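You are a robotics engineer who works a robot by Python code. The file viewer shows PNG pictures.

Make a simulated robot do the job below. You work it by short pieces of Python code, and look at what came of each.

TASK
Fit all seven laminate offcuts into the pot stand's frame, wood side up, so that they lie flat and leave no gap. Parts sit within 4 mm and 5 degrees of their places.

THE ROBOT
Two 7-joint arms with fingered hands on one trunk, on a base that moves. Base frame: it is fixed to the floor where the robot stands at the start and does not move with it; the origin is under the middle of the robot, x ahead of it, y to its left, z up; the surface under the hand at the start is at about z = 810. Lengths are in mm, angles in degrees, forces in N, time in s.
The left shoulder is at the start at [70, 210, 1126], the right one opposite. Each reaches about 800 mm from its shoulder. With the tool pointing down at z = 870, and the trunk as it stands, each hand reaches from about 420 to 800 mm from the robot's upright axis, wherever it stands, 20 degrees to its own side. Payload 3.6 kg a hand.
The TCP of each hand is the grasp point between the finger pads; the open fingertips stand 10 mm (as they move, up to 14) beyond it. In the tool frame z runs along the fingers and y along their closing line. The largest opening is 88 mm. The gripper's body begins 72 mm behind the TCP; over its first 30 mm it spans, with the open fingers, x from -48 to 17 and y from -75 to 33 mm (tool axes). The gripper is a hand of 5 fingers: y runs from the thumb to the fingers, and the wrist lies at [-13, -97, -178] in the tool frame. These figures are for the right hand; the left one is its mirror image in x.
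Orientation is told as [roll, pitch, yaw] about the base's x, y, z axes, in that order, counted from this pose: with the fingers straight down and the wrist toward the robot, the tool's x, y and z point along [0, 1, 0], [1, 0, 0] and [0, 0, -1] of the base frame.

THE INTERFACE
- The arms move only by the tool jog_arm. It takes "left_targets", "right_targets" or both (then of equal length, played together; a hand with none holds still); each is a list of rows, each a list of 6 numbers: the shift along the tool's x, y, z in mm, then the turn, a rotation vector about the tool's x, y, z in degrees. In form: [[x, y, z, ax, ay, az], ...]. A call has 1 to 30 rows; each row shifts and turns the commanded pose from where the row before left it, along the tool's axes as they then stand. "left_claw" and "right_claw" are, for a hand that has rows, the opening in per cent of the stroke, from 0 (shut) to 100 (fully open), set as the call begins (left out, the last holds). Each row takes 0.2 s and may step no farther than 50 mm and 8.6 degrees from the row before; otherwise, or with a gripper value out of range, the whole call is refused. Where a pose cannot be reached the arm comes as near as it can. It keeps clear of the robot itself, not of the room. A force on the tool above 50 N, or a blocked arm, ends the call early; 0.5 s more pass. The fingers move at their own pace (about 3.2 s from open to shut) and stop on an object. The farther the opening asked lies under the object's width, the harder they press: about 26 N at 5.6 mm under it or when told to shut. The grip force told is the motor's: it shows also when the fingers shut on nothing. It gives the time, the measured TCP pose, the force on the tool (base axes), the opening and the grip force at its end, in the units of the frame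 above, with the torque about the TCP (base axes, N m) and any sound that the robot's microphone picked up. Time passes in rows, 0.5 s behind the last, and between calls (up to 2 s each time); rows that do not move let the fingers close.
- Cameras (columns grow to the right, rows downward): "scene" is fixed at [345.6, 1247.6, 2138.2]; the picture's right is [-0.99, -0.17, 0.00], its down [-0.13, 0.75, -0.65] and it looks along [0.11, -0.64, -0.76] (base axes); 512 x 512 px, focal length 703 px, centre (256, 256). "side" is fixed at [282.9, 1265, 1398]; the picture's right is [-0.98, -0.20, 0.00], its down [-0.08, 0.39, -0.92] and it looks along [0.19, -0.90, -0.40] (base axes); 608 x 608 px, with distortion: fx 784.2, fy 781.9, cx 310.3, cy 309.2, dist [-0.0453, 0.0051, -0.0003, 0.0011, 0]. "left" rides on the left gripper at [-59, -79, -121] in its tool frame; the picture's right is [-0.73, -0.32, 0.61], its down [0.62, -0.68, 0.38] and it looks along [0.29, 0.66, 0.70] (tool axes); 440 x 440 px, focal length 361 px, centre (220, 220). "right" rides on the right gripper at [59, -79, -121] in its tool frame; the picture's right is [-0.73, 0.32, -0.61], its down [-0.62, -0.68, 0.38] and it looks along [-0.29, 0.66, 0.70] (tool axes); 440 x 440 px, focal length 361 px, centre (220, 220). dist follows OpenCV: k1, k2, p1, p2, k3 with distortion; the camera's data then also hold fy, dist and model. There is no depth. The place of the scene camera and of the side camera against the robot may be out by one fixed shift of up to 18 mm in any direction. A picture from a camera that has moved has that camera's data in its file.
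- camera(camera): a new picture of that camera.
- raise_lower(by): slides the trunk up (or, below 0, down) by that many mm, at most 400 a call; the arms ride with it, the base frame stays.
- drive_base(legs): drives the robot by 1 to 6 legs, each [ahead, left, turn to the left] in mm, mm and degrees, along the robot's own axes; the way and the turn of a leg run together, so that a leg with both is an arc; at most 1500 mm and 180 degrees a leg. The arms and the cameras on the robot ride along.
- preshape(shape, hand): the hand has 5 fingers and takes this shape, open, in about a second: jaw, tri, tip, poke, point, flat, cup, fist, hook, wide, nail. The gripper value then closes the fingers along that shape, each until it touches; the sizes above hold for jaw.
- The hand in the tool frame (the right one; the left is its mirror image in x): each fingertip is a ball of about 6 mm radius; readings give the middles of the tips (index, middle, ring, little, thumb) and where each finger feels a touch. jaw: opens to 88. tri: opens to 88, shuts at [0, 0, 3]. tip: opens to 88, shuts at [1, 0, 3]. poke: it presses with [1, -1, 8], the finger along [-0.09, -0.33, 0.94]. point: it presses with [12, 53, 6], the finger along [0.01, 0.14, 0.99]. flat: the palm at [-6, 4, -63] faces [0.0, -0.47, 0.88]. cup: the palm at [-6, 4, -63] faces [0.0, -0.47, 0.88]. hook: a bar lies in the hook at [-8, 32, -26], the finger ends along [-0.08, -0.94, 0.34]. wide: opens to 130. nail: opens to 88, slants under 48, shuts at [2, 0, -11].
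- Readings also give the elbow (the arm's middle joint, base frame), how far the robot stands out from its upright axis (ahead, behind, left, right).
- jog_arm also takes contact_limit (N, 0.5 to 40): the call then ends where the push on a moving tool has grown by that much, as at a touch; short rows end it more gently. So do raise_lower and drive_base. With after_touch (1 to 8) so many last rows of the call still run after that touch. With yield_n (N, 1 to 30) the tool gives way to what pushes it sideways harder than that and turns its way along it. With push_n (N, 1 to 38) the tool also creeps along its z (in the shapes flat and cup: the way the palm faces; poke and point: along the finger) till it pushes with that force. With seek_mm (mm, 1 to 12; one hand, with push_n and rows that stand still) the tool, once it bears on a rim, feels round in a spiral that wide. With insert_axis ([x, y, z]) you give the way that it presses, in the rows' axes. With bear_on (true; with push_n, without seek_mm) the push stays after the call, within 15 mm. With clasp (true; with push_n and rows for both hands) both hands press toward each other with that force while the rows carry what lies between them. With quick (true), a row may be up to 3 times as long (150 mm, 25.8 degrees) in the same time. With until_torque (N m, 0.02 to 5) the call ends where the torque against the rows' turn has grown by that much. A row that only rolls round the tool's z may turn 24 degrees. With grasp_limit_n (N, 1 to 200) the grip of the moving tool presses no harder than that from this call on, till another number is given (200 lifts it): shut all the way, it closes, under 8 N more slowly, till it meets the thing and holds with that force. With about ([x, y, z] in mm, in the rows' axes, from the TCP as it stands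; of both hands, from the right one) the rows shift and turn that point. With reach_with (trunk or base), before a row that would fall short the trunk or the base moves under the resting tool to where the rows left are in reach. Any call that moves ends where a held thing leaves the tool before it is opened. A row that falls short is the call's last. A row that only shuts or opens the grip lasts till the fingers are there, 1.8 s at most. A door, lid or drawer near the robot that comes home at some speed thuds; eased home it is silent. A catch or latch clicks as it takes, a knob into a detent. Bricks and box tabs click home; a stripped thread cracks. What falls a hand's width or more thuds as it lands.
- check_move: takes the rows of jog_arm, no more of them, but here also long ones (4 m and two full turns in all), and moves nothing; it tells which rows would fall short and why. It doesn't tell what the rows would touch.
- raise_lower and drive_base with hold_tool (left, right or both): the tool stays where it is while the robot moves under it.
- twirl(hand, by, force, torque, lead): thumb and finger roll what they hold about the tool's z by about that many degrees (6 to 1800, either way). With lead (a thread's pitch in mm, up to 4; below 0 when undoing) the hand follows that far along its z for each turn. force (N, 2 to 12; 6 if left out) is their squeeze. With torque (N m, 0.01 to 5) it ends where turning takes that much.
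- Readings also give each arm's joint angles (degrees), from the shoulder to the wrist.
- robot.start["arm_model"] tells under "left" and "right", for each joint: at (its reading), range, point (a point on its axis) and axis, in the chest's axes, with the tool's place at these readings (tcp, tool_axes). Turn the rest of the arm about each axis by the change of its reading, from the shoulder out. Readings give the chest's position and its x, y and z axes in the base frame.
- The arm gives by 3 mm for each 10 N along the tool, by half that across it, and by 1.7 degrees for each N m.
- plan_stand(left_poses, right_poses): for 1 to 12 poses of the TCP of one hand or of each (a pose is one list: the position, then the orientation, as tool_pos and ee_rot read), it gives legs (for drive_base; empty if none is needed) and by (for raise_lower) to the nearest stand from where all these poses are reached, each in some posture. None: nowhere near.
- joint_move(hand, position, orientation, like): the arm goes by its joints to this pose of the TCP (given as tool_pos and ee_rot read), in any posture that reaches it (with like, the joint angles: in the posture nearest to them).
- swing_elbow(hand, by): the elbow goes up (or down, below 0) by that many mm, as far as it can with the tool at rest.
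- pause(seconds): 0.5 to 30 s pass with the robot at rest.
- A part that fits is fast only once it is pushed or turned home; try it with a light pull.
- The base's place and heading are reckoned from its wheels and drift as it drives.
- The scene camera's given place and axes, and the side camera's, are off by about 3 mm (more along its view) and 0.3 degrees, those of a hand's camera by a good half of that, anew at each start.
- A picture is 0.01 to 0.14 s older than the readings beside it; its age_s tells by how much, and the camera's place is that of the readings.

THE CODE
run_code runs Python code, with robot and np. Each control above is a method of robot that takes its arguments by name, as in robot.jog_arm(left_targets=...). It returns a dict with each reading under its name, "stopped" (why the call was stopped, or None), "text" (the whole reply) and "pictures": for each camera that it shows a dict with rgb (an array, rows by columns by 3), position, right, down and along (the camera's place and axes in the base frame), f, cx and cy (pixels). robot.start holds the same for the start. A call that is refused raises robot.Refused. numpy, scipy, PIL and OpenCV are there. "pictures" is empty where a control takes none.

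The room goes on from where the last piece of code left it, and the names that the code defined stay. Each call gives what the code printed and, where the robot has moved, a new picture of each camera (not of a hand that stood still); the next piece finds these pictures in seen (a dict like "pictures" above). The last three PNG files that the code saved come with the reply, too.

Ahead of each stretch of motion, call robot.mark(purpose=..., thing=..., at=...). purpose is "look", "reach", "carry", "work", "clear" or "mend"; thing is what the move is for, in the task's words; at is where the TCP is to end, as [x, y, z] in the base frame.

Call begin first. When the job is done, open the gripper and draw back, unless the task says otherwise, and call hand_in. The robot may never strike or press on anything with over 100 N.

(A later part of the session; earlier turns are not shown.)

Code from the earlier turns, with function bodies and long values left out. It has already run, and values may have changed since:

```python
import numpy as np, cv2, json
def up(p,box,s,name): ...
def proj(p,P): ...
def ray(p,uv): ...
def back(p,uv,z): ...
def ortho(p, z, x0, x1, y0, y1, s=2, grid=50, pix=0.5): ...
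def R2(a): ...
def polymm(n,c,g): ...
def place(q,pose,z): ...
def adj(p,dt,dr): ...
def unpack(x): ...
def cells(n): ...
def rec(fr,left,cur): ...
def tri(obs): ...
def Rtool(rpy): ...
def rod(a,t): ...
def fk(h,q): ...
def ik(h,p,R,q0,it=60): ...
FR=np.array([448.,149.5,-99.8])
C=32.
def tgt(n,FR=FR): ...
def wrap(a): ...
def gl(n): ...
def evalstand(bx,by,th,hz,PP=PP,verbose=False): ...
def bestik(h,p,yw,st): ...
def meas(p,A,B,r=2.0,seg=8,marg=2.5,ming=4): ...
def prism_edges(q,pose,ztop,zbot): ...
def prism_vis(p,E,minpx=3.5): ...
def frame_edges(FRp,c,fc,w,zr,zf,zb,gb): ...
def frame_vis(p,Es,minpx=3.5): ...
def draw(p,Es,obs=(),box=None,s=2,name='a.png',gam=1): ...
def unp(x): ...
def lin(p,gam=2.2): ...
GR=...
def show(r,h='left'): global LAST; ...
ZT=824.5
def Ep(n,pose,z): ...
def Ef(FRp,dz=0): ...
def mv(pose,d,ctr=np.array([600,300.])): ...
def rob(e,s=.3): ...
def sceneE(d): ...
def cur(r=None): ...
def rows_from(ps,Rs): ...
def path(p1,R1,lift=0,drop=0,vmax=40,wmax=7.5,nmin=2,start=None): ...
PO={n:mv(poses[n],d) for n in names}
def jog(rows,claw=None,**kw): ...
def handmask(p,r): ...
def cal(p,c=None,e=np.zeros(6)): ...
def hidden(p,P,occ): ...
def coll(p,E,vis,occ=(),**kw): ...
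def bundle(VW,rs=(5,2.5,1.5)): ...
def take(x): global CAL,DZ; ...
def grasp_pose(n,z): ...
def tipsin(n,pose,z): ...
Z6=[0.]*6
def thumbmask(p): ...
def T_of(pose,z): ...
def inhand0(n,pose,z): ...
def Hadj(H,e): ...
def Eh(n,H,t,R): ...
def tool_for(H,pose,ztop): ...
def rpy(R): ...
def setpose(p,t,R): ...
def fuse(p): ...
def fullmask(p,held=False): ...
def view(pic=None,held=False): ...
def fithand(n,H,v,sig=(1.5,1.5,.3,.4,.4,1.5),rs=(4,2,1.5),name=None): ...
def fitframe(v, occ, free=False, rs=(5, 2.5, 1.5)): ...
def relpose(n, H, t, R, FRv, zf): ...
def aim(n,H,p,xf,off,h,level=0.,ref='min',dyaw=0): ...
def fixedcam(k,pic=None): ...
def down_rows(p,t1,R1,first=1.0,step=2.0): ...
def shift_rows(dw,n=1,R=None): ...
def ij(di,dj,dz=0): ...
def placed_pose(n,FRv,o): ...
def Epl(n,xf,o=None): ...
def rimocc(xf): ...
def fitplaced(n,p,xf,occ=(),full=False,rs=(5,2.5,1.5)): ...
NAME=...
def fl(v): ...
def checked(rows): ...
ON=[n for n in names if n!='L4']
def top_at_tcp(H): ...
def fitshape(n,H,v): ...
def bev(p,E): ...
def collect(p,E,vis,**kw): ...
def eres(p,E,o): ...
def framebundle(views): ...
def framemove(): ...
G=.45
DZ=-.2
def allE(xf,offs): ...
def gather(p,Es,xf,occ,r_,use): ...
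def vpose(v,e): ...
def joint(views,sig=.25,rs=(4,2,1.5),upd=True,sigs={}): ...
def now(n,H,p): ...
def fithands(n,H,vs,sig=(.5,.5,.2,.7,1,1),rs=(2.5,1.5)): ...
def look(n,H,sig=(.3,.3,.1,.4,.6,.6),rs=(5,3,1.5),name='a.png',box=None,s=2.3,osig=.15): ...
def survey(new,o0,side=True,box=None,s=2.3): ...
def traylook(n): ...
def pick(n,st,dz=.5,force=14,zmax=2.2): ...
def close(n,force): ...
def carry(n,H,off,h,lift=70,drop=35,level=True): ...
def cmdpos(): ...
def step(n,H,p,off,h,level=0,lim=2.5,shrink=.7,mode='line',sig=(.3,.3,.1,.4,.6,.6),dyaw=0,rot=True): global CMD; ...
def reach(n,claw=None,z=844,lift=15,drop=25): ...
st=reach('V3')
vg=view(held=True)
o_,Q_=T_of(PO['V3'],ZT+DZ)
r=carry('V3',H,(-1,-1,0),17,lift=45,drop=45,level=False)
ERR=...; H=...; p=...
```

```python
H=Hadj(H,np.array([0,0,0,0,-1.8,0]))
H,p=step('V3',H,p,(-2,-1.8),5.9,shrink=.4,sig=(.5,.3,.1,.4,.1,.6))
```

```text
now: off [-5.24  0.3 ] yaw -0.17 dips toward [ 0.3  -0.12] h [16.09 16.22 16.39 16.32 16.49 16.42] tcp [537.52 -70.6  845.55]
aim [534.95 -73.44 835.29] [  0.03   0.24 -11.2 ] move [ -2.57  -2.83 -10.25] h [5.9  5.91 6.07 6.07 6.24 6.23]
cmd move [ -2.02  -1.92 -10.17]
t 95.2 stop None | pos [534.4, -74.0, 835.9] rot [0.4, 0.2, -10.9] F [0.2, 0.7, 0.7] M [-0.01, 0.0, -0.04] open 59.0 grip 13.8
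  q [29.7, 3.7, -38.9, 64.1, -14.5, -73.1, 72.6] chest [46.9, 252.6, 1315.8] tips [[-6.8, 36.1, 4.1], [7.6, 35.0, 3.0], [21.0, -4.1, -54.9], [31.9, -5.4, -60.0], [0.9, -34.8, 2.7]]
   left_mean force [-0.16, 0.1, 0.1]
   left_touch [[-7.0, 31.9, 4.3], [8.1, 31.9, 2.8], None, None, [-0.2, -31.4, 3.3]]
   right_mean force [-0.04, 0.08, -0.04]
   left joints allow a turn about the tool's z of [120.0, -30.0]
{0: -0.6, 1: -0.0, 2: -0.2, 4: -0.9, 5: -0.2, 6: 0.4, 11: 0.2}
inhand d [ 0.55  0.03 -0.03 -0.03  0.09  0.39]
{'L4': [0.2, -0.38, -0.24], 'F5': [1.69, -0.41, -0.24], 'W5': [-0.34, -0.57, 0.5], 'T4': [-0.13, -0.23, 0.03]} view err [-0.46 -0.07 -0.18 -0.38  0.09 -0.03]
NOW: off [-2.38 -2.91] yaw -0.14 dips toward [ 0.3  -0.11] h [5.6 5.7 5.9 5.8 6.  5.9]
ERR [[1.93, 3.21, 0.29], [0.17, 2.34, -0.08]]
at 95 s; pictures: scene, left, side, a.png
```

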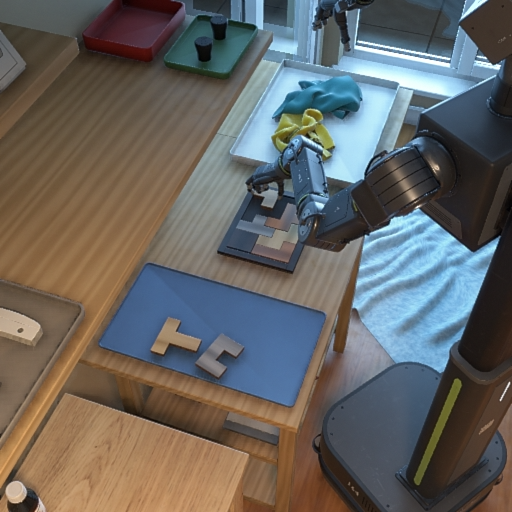

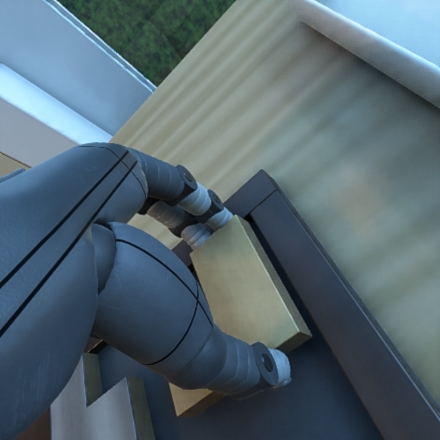

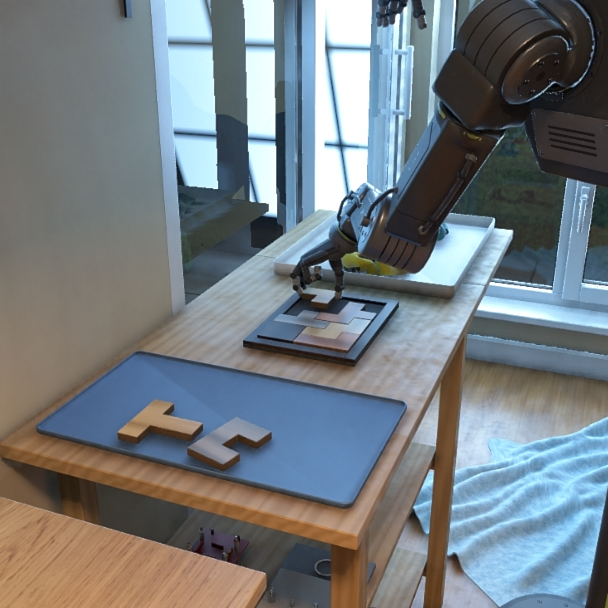

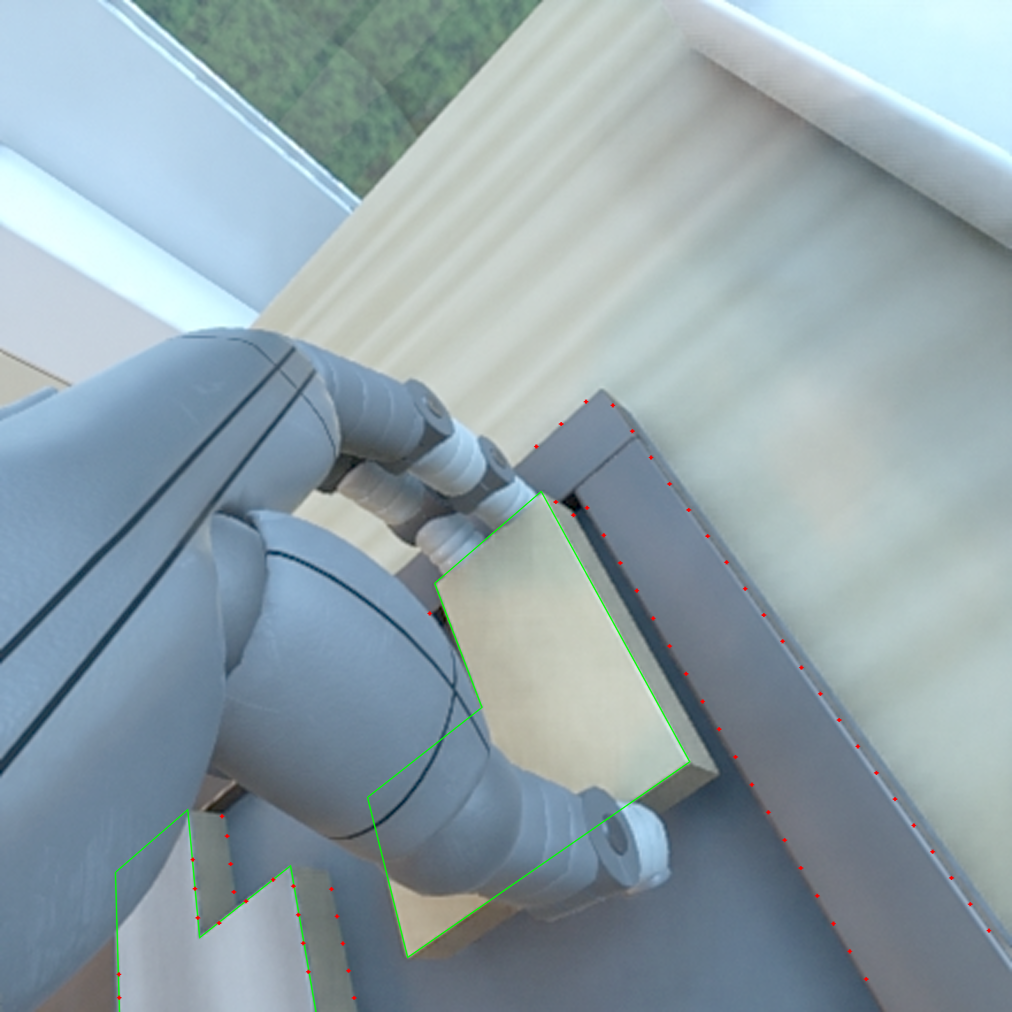

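```python
ERR=ERR[-1:]*2+ERR[:1]
H,p=step('V3',H,p,(.8,.5),5.7,shrink=0,sig=(.5,.3,.1,.4,.1,.6),rot=False,lim=3)
```

```text
now: off [-2.38 -2.91] yaw -0.14 dips toward [ 0.3  -0.11] h [5.59 5.72 5.88 5.82 5.99 5.92] tcp [533.74 -73.4  835.01]
aim [536.59 -77.13 835.06] [ -0.05   0.28 -10.81] move [ 2.85 -3.73  0.05] h [5.7  5.7  5.87 5.87 6.04 6.03]
cmd move [ 2.27 -4.03 -0.07]
t 96.2 stop None | pos [536.1, -78.7, 835.7] rot [0.4, 0.1, -10.8] F [-0.5, 1.0, 1.5] M [-0.01, -0.05, 0.04] open 58.9 grip 14.3
  q [30.6, 3.0, -38.9, 62.3, -14.5, -72.5, 72.7] chest [46.6, 253.0, 1315.8] tips [[-7.1, 35.0, 3.6], [7.6, 35.0, 3.0], [21.0, -4.1, -54.9], [31.9, -5.4, -60.0], [0.7, -34.8, 2.7]]
   left_mean force [-0.3, 0.7, 0.95]
   left_touch [[-7.1, 31.5, 4.4], [8.1, 32.0, 4.0], None, None, [0.5, -32.5, 2.8]]
   right_mean force [-0.25, -0.27, -0.01]
   left joints allow a turn about the tool's z of [110.0, -40.0]
{0: -0.4, 1: -0.1, 2: 0.1, 4: -0.2, 5: -0.4, 6: 0.5, 11: 0.3}
inhand d [ 0.31 -0.35  0.01 -0.09  0.05 -0.23]
{'L4': [0.2, -0.38, -0.24], 'F5': [1.69, -0.41, -0.24], 'W5': [-0.34, -0.57, 0.5], 'T4': [-0.11, -0.21, 0.04]} view err [-0.18  0.21 -0.03 -0.27  0.01 -0.06]
NOW: off [ 1.41 -0.38] yaw 0.16 dips toward [ 0.52 -0.37] h [5.5 6.  6.2 6.  6.3 6.1]
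ERR [[0.17, 2.34, -0.08], [0.17, 2.34, -0.08], [1.93, 3.21, 0.29], [0.05, 1.78, 0.15]]
at 96 s; pictures: scene, left, side, a.png
```

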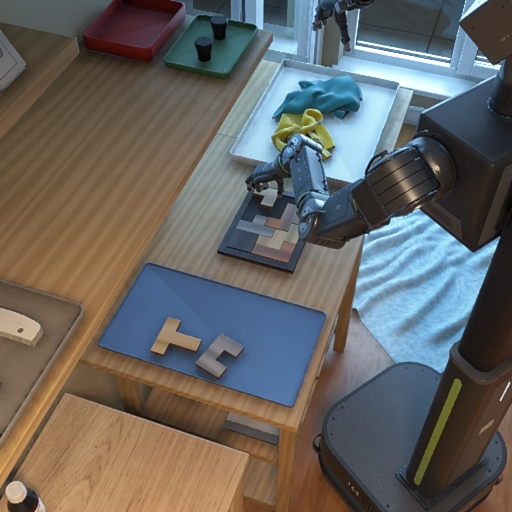

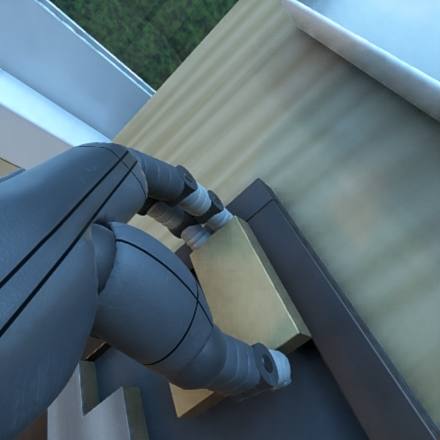

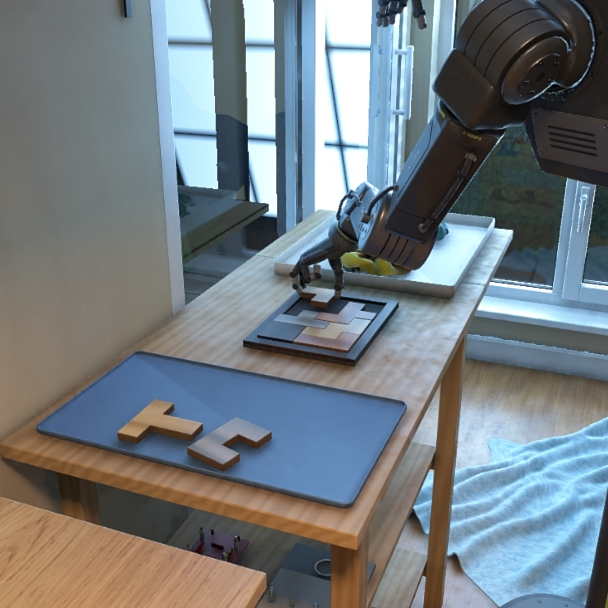

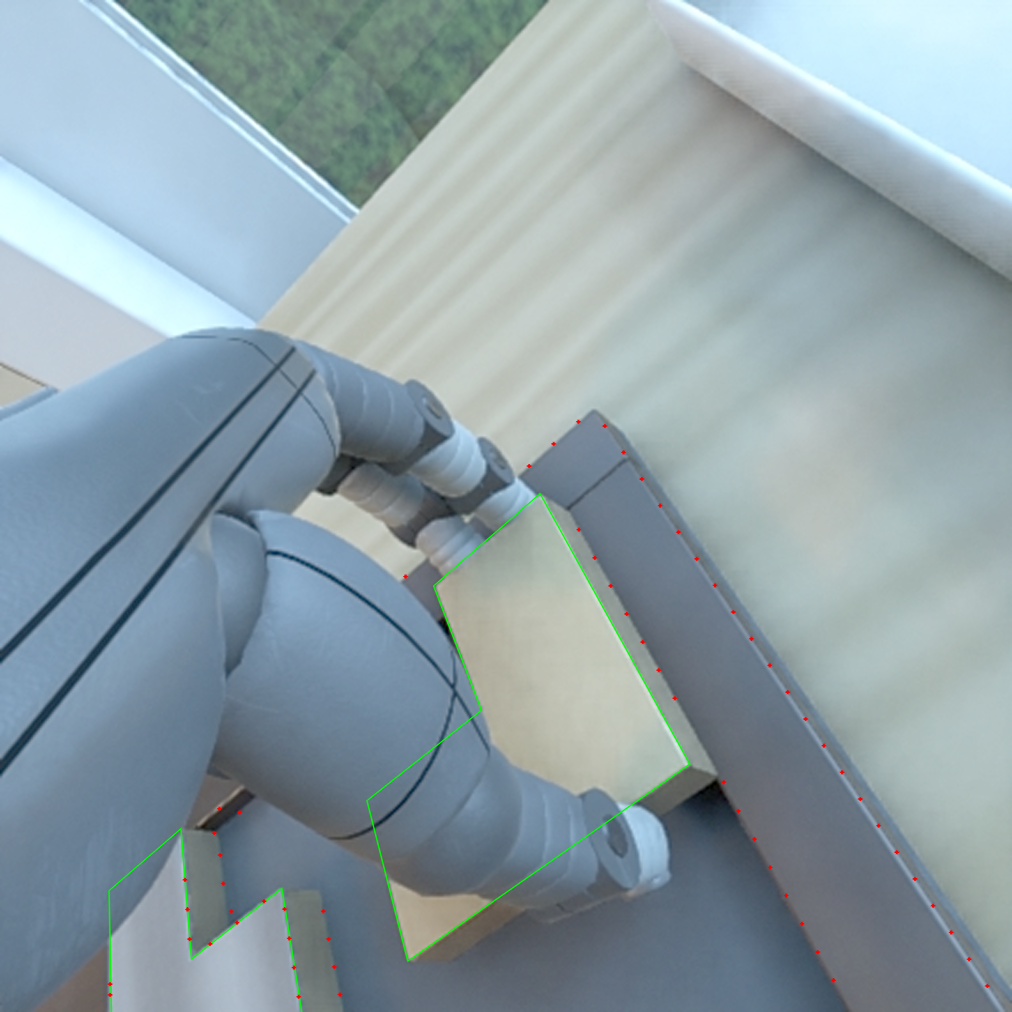

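```python
t_,_=cur(); robot.mark(purpose='clear',thing=NAME['V3'],at=fl(t_+[0,0,20]))
r=jog([Z6],claw=82)
p=survey('V3',(1,-.4,.1))
```

```text
t 97.8 stop None | pos [536.2, -79.0, 835.2] rot [0.5, 0.0, -10.9] F [0.0, 1.1, 0.8] M [0.01, -0.07, 0.04] open 73.5 grip 0.1
  q [30.7, 2.9, -38.9, 62.1, -14.5, -72.4, 72.7] chest [46.7, 252.7, 1315.8] tips [[-6.8, 41.5, 5.3], [7.0, 45.1, 3.1], [20.6, -6.4, -47.2], [30.7, -7.0, -54.2], [1.3, -42.6, 1.8]]
   left_mean force [-0.02, 0.62, 1.13]
   left_touch [None, [9.1, 45.6, 10.2], None, None, None]
   right_mean force [-0.18, 0.15, 0.15]
   left joints allow a turn about the tool's z of [110.0, -40.0]
{'L4': [0.2, -0.38, -0.24], 'F5': [1.69, -0.41, -0.24], 'W5': [-0.34, -0.57, 0.5], 'T4': [-0.0, -0.18, 0.02], 'V3': [-0.3, -0.45, 0.24]} view err [ 0.18  0.09 -0.58 -0.13  0.1  -0.1 ]
V3 placed [ 0.04 -0.91  0.2   0.95 -0.2  -0.24] sd [0.15 0.16 0.1  0.28 0.27 0.22] n 42 med 0.1
at 98 s; pictures: scene, left, side, a.png, b.png
```

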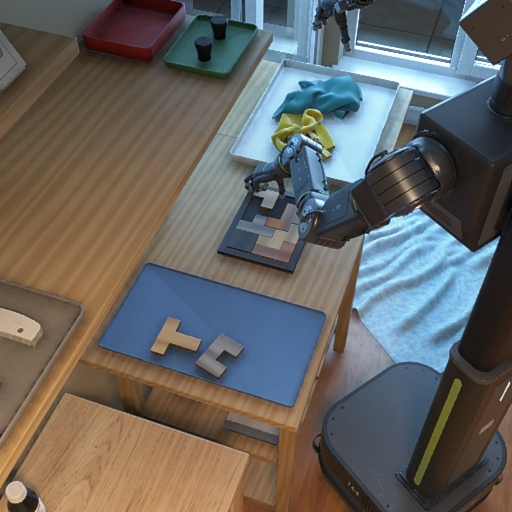

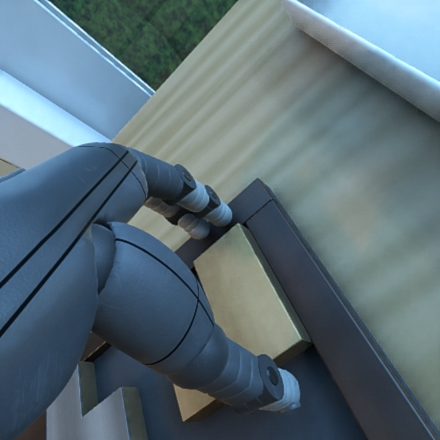

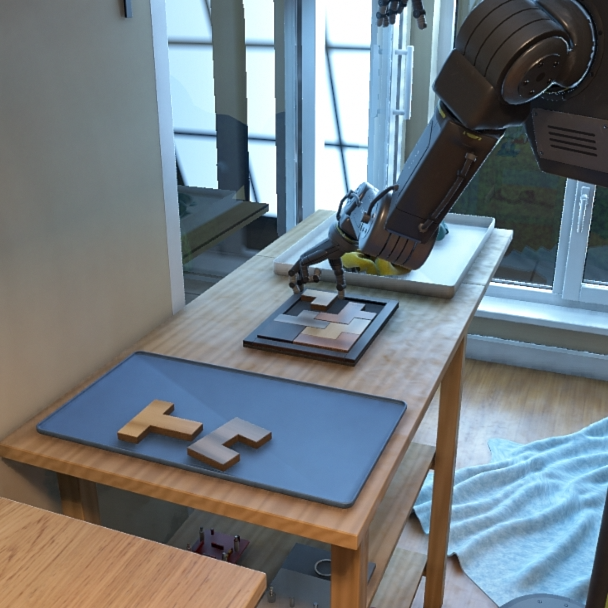

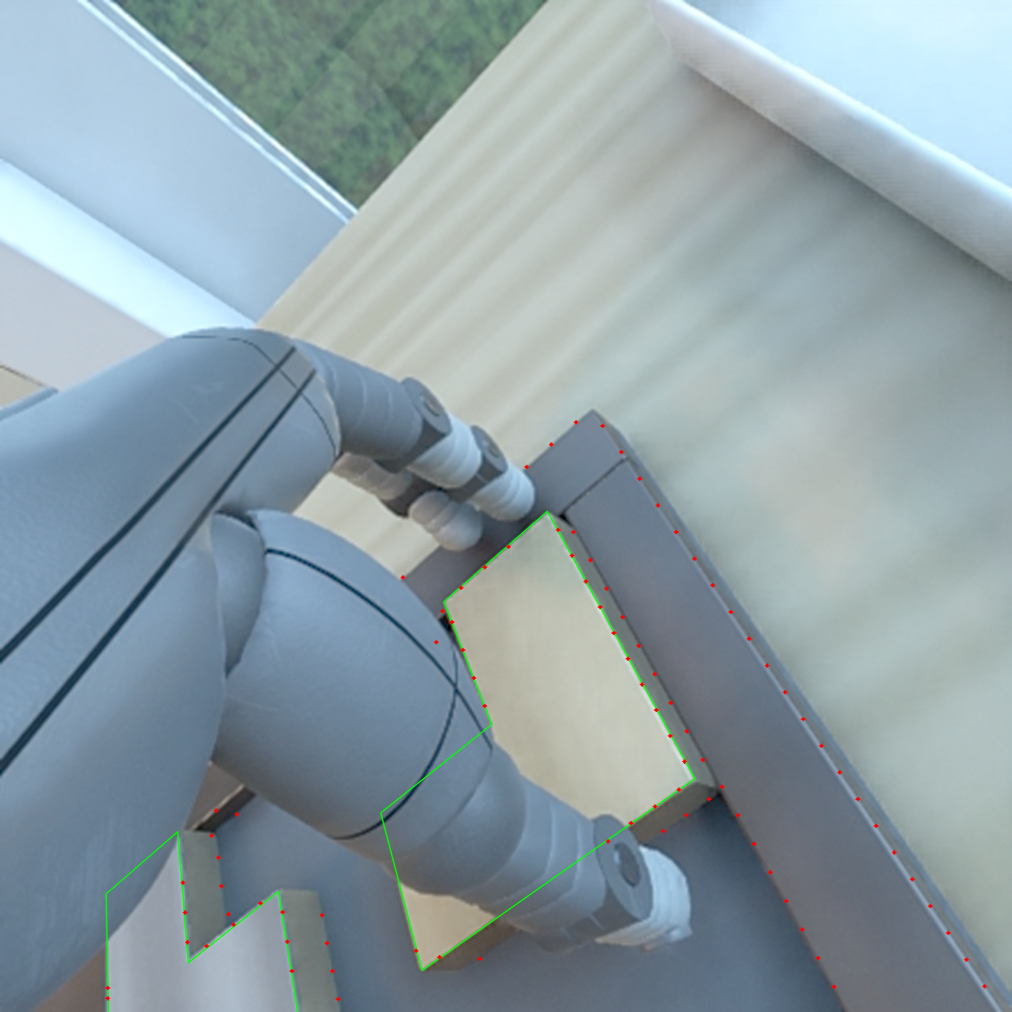

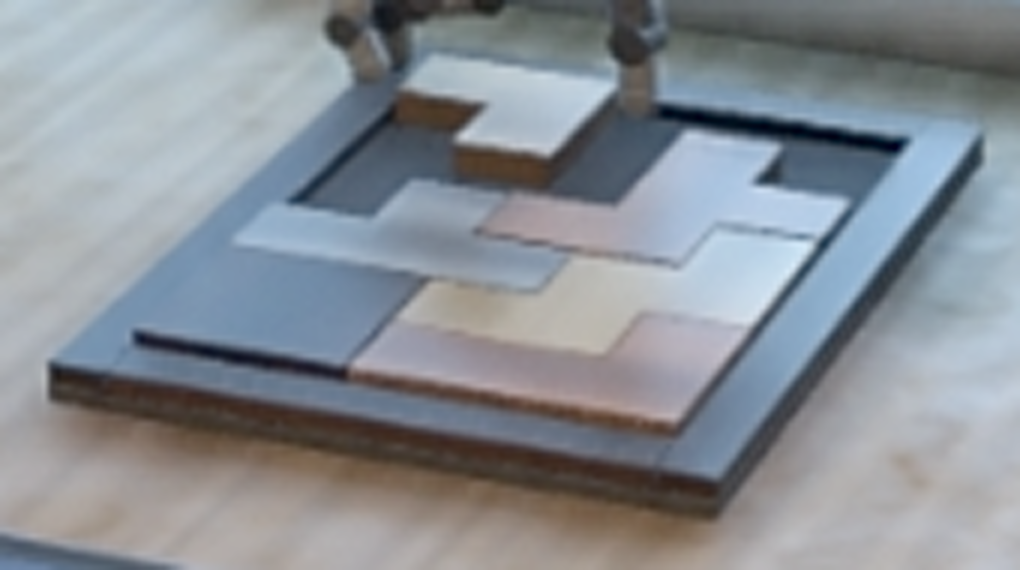

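```python
GR['U5']=((6,3-13.5/32),-90)
pg,yw=grasp_pose('U5',841); Rg=Rtool([0,0,yw]); pg=pg-2.5*Rg[:,1]; print(pg,yw)
t_,R_=cur(); t_=cmdpos(); b_=t_+[0,0,9]
rows=rows_from([t_,b_],[R_]*2)+path(pg,yw,lift=45,drop=30,start=(b_,R_))+[Z6]
if checked(rows):
    robot.mark(purpose='reach',thing=NAME['U5'],at=fl([pg[0],pg[1],825.5]))
    jog(rows); st=traylook('T5'); st=traylook('U5'); c_=cmdpos(); print(st[0],rpy(st[1]),'cmd',c_)
    print(((place(polymm('T5',C,G),PO['T5'],0)[:,:2]-PO['U5'][:2])@R2(PO['U5'][2]))[[0,1,7]])
```

```text
[570.59 465.44 841.  ] -25.425436012313867
t 102.4 stop None | pos [573.3, 465.2, 836.8] rot [-0.5, 0.3, -25.6] F [-1.0, 0.9, -0.5] M [-0.05, -0.04, 0.0] open 72.3 grip 0.1
  q [-66.4, 55.3, 21.1, 102.1, 20.4, -15.4, 51.8] chest [46.3, 255.7, 1315.0] tips [[-6.8, 41.5, 5.3], [6.6, 42.1, 2.2], [21.2, -6.2, -46.5], [30.0, -7.0, -52.3], [1.3, -42.6, 1.8]]
   left joints allow a turn about the tool's z of [0.0, -260.0]
T5 seen [ 616.98  464.19 -100.23  823.24] d [ 0.2  -0.28  0.1  -1.06]
tips [[24.4, -5.0, 7.0], [11.6, -0.8, 10.0], [-5.8, -83.9, 10.9]]
U5 seen [ 549.98  490.2  -115.34  823.47] d [ 0.24 -0.1   0.09 -0.83]
tips [[19.7, 73.2, 7.0], [6.2, 73.9, 10.0], [11.1, -10.8, 10.9]]
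[573.54 465.44 837.19] [ -0.5    0.34 -25.56] cmd [570.58 465.27 837.42]
[[ 26.05  80.58]
 [ 56.07  88.68]
 [  9.37 142.37]]
at 102 s; pictures: scene, left, side, a.png
```

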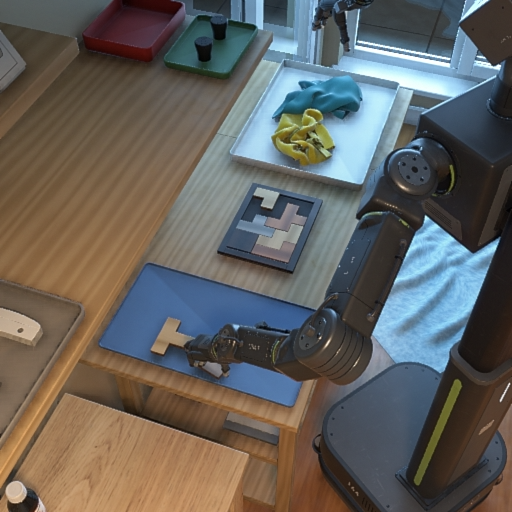

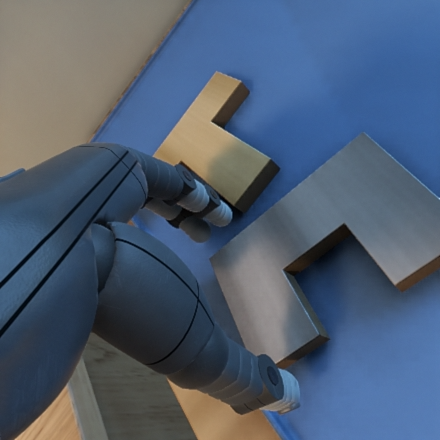

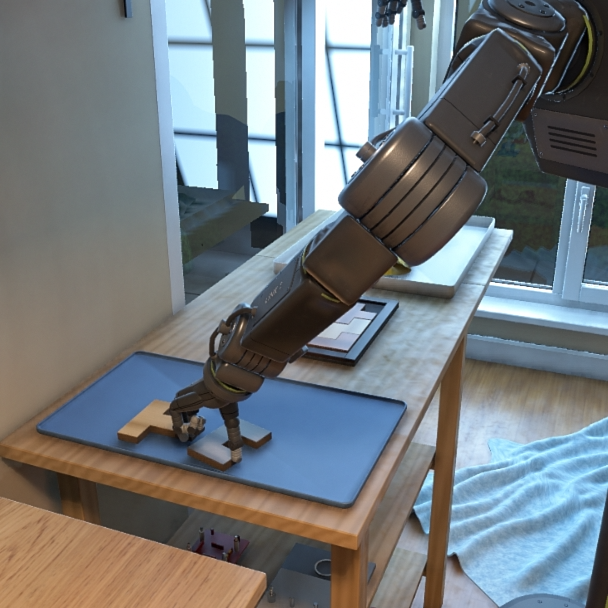

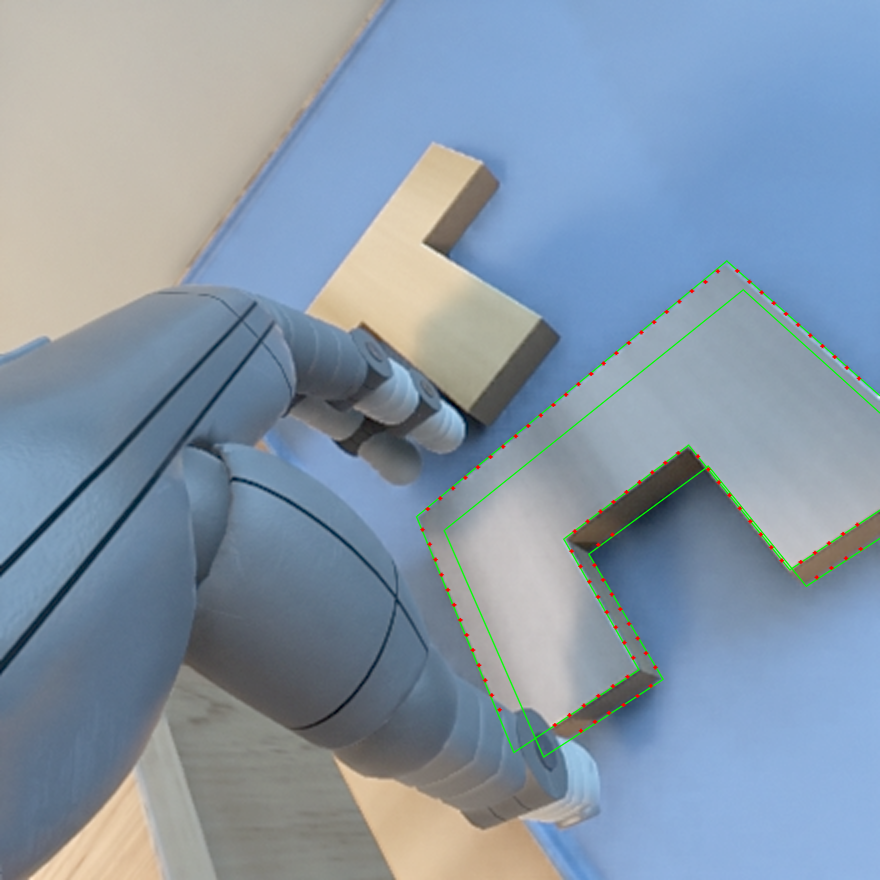

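```python
dw=np.r_[R2(PO['U5'][2])@np.array([.6,-1.5]),825.3-st[0][2]]
r=jog(shift_rows(dw,3)+[Z6]*2,contact_limit=3)
vg=view(); print('tips',tipsin('U5',PO['U5'],ZT+DZ).round(1).tolist(),'z over top',vg['t'][2]-ZT-DZ)
traylook('T5'); traylook('U5')
if not r['stopped'] and vg['t'][2]-ZT-DZ<2: H=close('U5',17)
```

```text
t 103.6 stop None | pos [569.0, 465.2, 825.8] rot [-0.5, 0.4, -25.6] F [-0.1, -0.4, 0.3] M [0.01, 0.01, 0.02] open 72.3 grip 0.0
  q [-63.4, 53.9, 18.3, 100.4, 19.1, -14.9, 51.1] chest [46.1, 255.7, 1315.0] tips [[-6.8, 41.5, 5.3], [6.6, 42.1, 2.2], [21.2, -6.2, -46.5], [30.0, -7.0, -52.3], [1.3, -42.6, 1.8]]
   left_mean force [0.28, 0.39, -0.34]
   right_mean force [0.04, 0.5, 0.64]
   left joints allow a turn about the tool's z of [10.0, -260.0]
tips [[21.5, 69.3, -4.0], [8.1, 70.0, -1.1], [13.0, -14.7, -0.0]] z over top 1.4678797588591805
T5 seen [ 617.19  464.36 -100.16  824.15] d [ 0.2   0.17  0.07 -0.15]
tips [[25.3, -9.4, -4.0], [12.5, -5.3, -1.1], [-4.9, -88.3, -0.0]]
U5 seen [ 549.99  490.57 -115.38  824.68] d [ 0.    0.36 -0.04  0.38]
tips [[21.8, 69.5, -4.0], [8.4, 70.2, -1.1], [13.3, -14.6, -0.0]]
t 105.4 stop None | pos [569.1, 465.2, 825.7] rot [-0.5, 0.4, -25.6] F [-0.2, -0.1, -0.5] M [0.05, 0.0, -0.03] open 55.6 grip 16.5
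  q [-63.4, 54.0, 18.2, 100.4, 19.1, -15.0, 51.1] chest [46.2, 255.7, 1315.0] tips [[-7.1, 34.6, 3.2], [6.7, 35.1, 2.9], [21.3, -6.9, -52.8], [31.4, -5.6, -56.5], [-0.3, -34.9, 3.7]]
   left_mean force [-0.1, -0.04, 0.1]
   left_touch [[-6.9, 32.1, 2.5], [6.9, 32.0, 3.2], None, None, [0.0, -32.1, 3.1]]
   right_mean force [-0.13, 0.13, -0.04]
   left joints allow a turn about the tool's z of [10.0, -260.0]
inhand d [-0.83 -1.57 -0.22  0.15  1.59 -1.99] sd [0.09 0.18 0.2  0.2  0.08 0.1 ] n 85 med 0.36
top face at tool z 1.15 tilt [-2.07 -0.18]
at 105 s; pictures: scene, left, side, a.png
```

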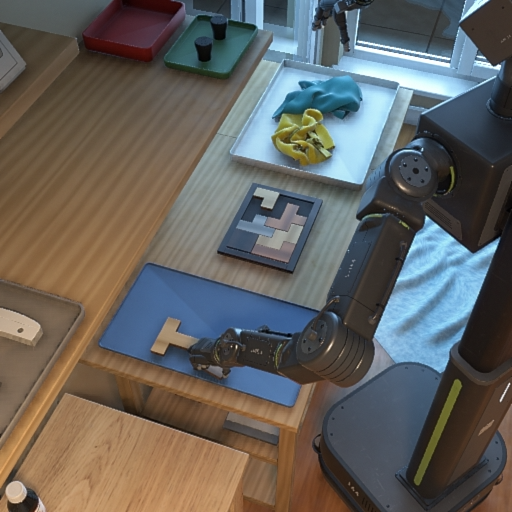

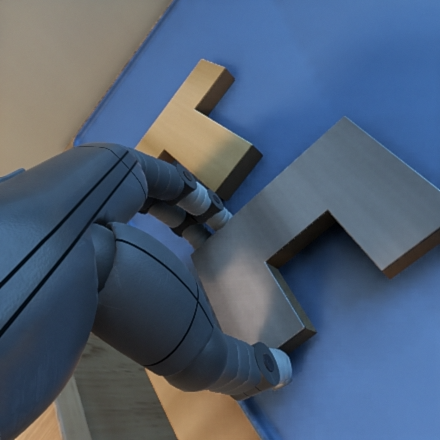

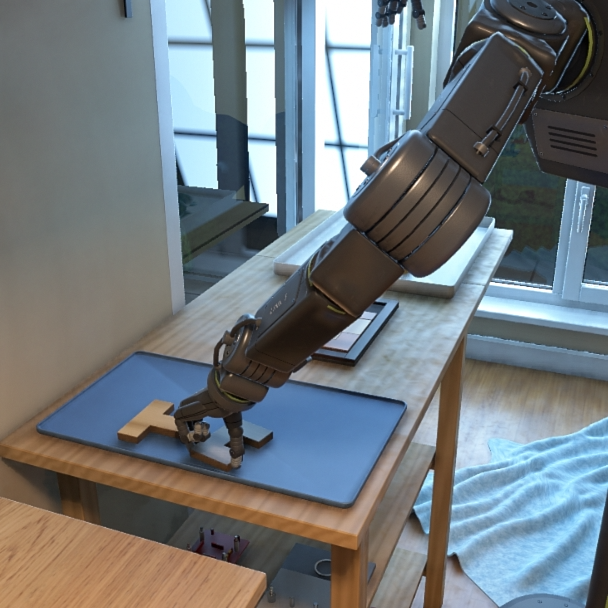

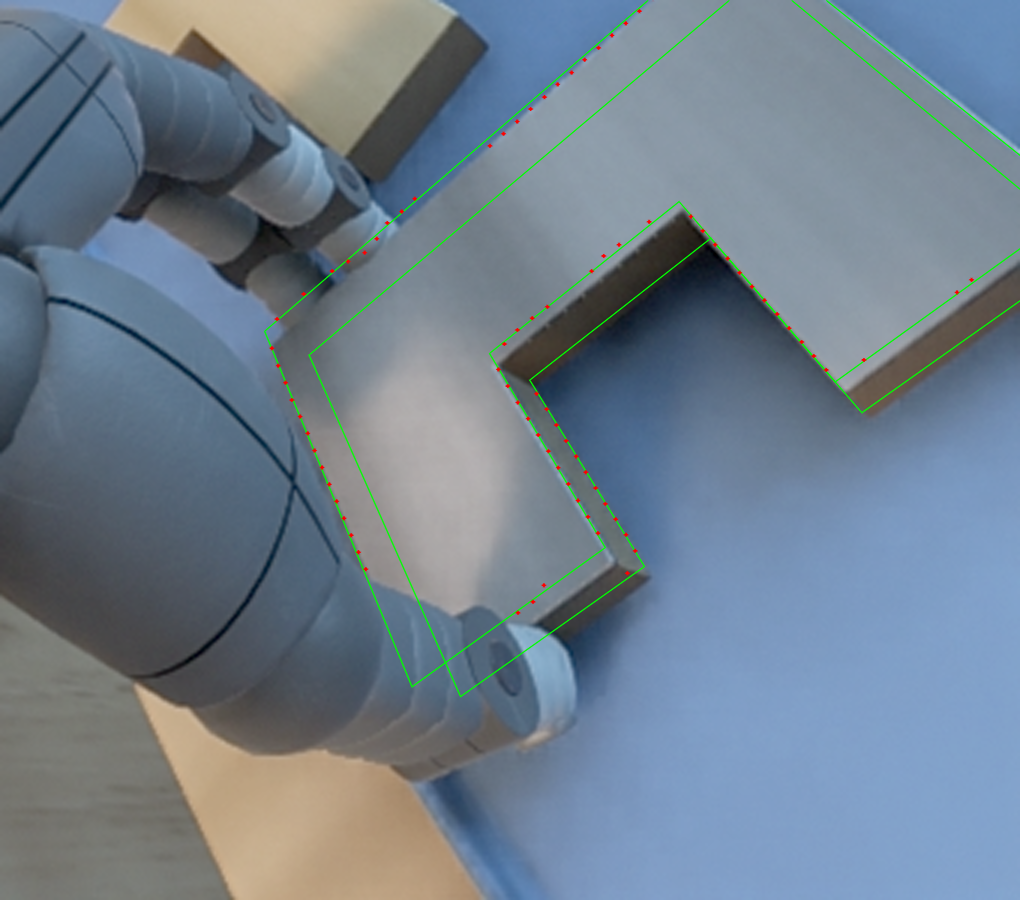

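```python
vg=view(held=True); o_,Q_=T_of(PO['U5'],ZT+DZ)
H=fithand('U5',(vg['R'].T@(o_-vg['t'])+[0,-4,0],vg['R'].T@Q_),vg,sig=(1.5,1.5,.4,.5,.5,2.5),rs=(10,6,4,2,1.5),name='b.png'); top_at_tcp(H)
ON.remove('U5')
def carry(n,H,off,h,lift=70,drop=35,tilt=0):
    t1,R1=tool_for(H,placed_pose(n,FR,off),828+h); R1=Rtool([tilt,0,rpy(R1)[2]])
    print(t1,rpy(R1)); t_,R_=cur(); a_=t_+[0,0,3]; b_=t_+[0,0,12]
    rows=rows_from([t_,a_,b_],[R_]*3)+path(t1,R1,lift=lift,drop=drop,vmax=32,wmax=6.5,start=(b_,R_))+[Z6]
    rows=rows[:30] if len(rows)==31 else rows
    if checked(rows):
        robot.mark(purpose='carry',thing=NAME[n],at=fl(t1-[0,0,h-8]))
        return jog(rows)
r=carry('U5',H,(3,-.4,0),25,lift=60,drop=35,tilt=-2)
if r and not r['stopped']:
    H,p=look('U5',Hadj(H,np.array([0,0,0,0,3,0.])),sig=(.6,.6,.25,1,4,1.5),rs=(12,8,5,3,1.5),osig=.4); top_at_tcp(H)
```

```text
inhand d [-0.5   0.12  0.17 -1.    0.62 -2.79] sd [0.02 0.06 0.09 0.09 0.09 0.05] n 144 med 0.15
top face at tool z 1.54 tilt [-1.13 -1.33]
[493.47 -56.57 854.54] [  -2.      0.   -103.08]
t 110.1 stop None | pos [494.1, -57.4, 853.0] rot [-1.9, 0.1, -103.1] F [-0.6, -0.3, -0.1] M [-0.01, 0.0, 0.04] open 55.5 grip 17.0
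  q [33.5, 24.1, -46.5, 72.4, 61.8, -53.1, -35.7] chest [47.0, 252.4, 1315.4] tips [[-7.1, 34.6, 3.2], [6.7, 35.1, 2.9], [21.0, -4.5, -55.2], [30.7, -4.4, -59.2], [-0.3, -34.9, 3.7]]
   left_touch [[-7.1, 31.3, 2.6], [6.6, 31.3, 2.7], None, None, [-0.7, -31.5, 2.4]]
   left joints allow a turn about the tool's z of [50.0, -100.0]
{0: 0.4, 1: -0.6, 2: -0.0, 3: 0.3, 4: -0.1, 5: -0.2, 6: -0.1, 7: -0.1, 8: -0.0, 9: 0.0, 10: -0.1, 12: -0.1}
inhand d [ 0.07  0.07 -0.05  0.22 -1.97  0.63]
{'L4': [0.2, -0.38, -0.24], 'F5': [1.88, -0.42, -0.23], 'W5': [-0.34, -0.57, 0.5], 'T4': [-0.0, -0.18, 0.02], 'V3': [-0.19, -0.38, 0.26]} view err [-0.15  0.15  0.87 -0.1   0.04  0.05]
NOW: off [3.01 0.57] yaw -0.61 dips toward [-1.15 -0.17] h [23.7 23.6 24.3 24.2 23.5 23.4 24.7 25. ]
top face at tool z 1.5 tilt [-2.15 -1.15]
at 110 s; pictures: scene, left, side, b.png, a.png
```

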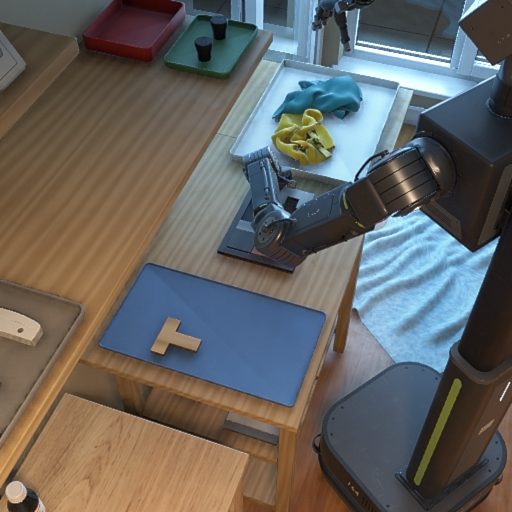

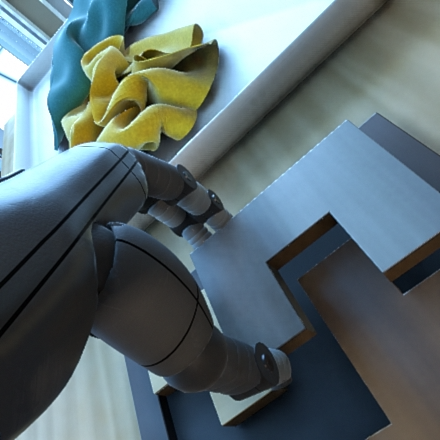

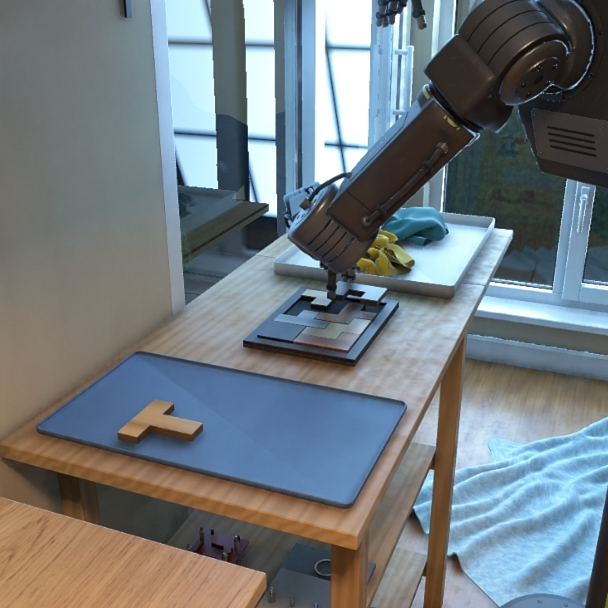

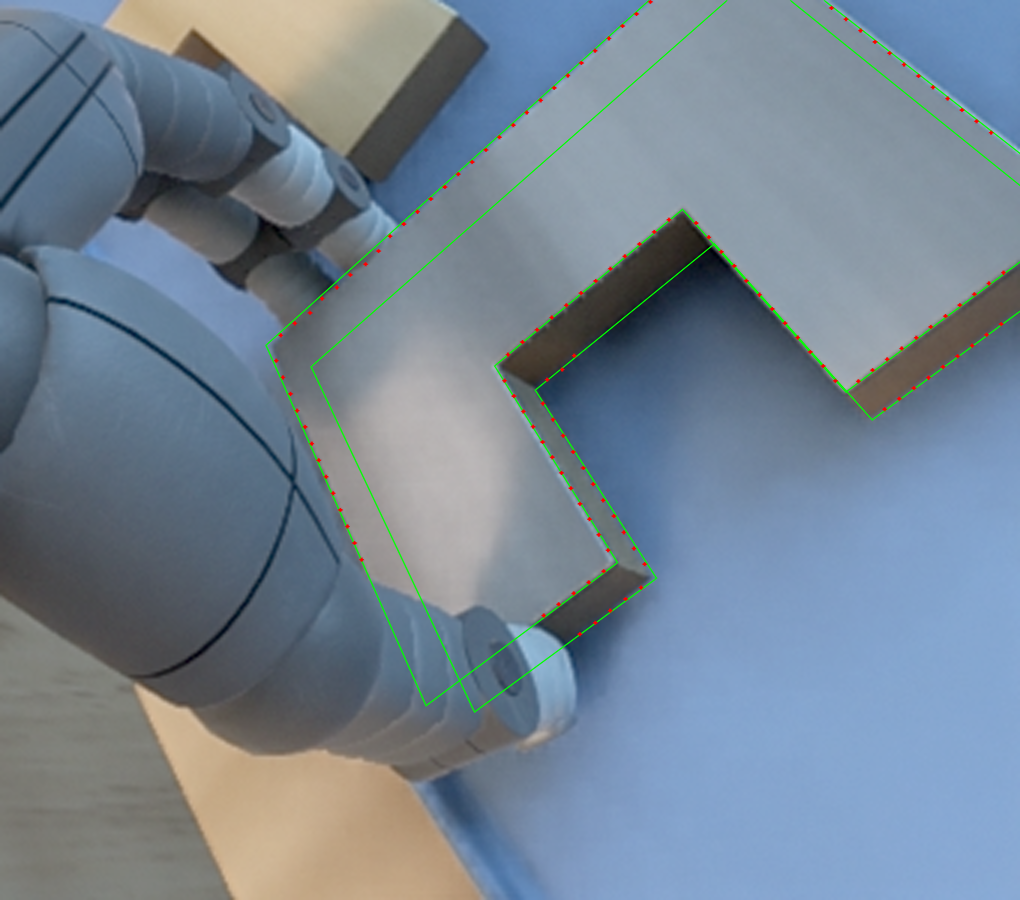

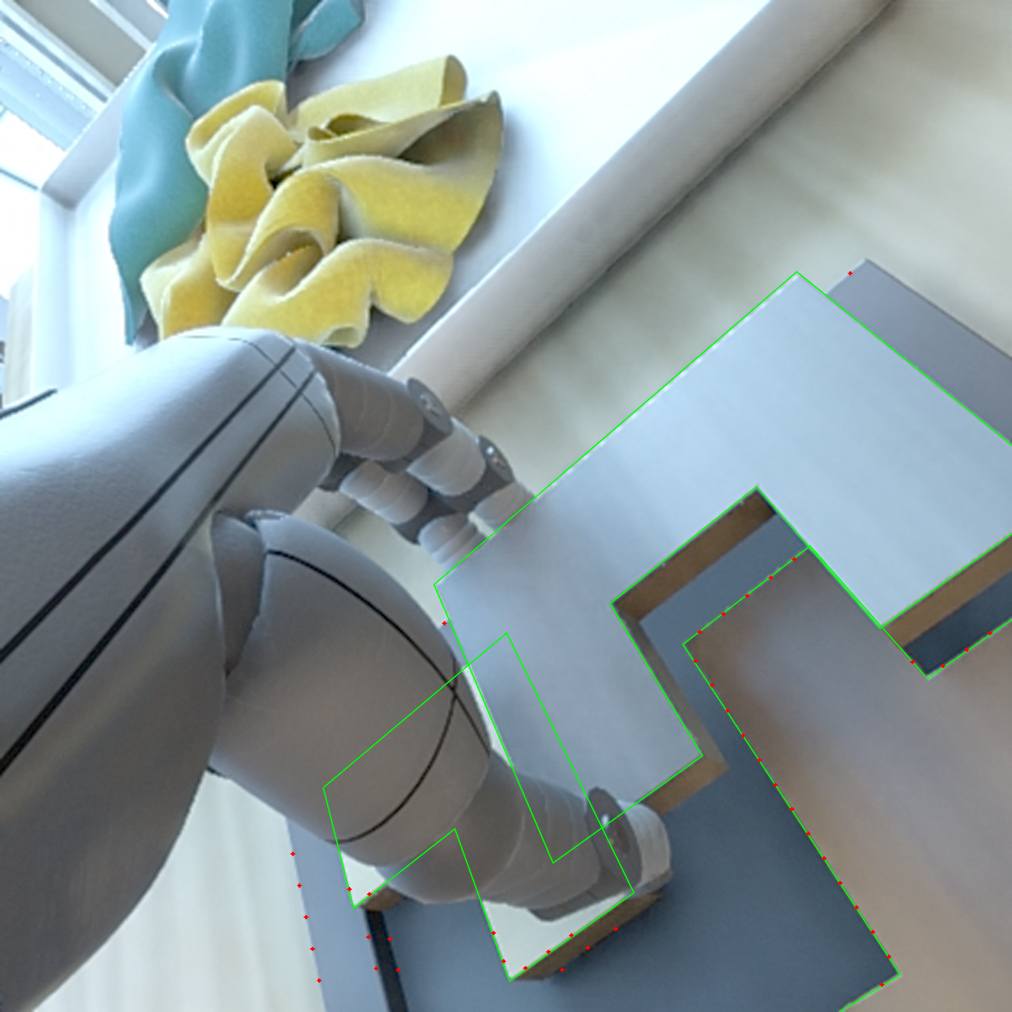

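```python
CMD=p['t'].copy(); ERR=[np.zeros(3)]
H,p=step('U5',H,p,(3,-.5),13.6,level=0,shrink=0,dyaw=-.1)
```

```text
now: off [3.01 0.57] yaw -0.61 dips toward [-1.15 -0.17] h [23.74 23.64 24.28 24.17 23.53 23.43 24.69 25.  ] tcp [494.28 -56.81 853.89]
aim [493.31 -56.52 843.51] [  -1.92    1.15 -102.53] move [ -0.97   0.29 -10.38] h [13.99 13.86 13.87 13.73 13.73 13.6  13.61 14.  ]
cmd move [ -0.97   0.29 -10.38]
t 111.7 stop None | pos [493.8, -56.1, 843.4] rot [-1.8, 1.1, -102.6] F [-0.3, 0.7, 0.6] M [-0.02, -0.01, -0.01] open 55.5 grip 17.2
  q [33.4, 23.2, -47.0, 70.6, 60.8, -52.5, -35.6] chest [46.9, 252.5, 1315.4] tips [[-7.1, 34.6, 3.2], [6.7, 35.1, 2.9], [21.0, -4.5, -55.2], [30.7, -4.4, -59.2], [-0.3, -34.9, 3.7]]
   left_mean force [-0.09, -0.23, -0.72]
   left_touch [[-6.9, 31.5, 2.7], [7.2, 30.9, 2.8], None, None, [0.2, -32.6, 2.0]]
   right_mean force [-0.06, -0.1, -0.23]
   left joints allow a turn about the tool's z of [50.0, -100.0]
{0: 0.4, 1: -0.5, 2: -0.0, 3: 0.3, 4: -0.0, 5: -0.1, 6: 0.0, 7: -0.1, 8: 0.1, 9: -0.0, 10: -0.1, 12: -0.1}
inhand d [-0.  0.  0.  0.  0. -0.]
{'L4': [0.2, -0.38, -0.24], 'F5': [1.81, -0.42, -0.23], 'W5': [-0.34, -0.57, 0.5], 'T4': [-0.0, -0.18, 0.02], 'V3': [-0.33, -0.41, 0.23]} view err [-0.   -0.08  0.43 -0.18  0.02  0.03]
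NOW: off [2.16 0.13] yaw -0.08 dips toward [-0.28 -0.33] h [14.  13.9 14.  13.8 13.7 13.5 13.8 14.3]
ERR [[0.0, 0.0, 0.0], [0.76, 0.78, 0.17]]
at 112 s; pictures: scene, left, side, a.png
```

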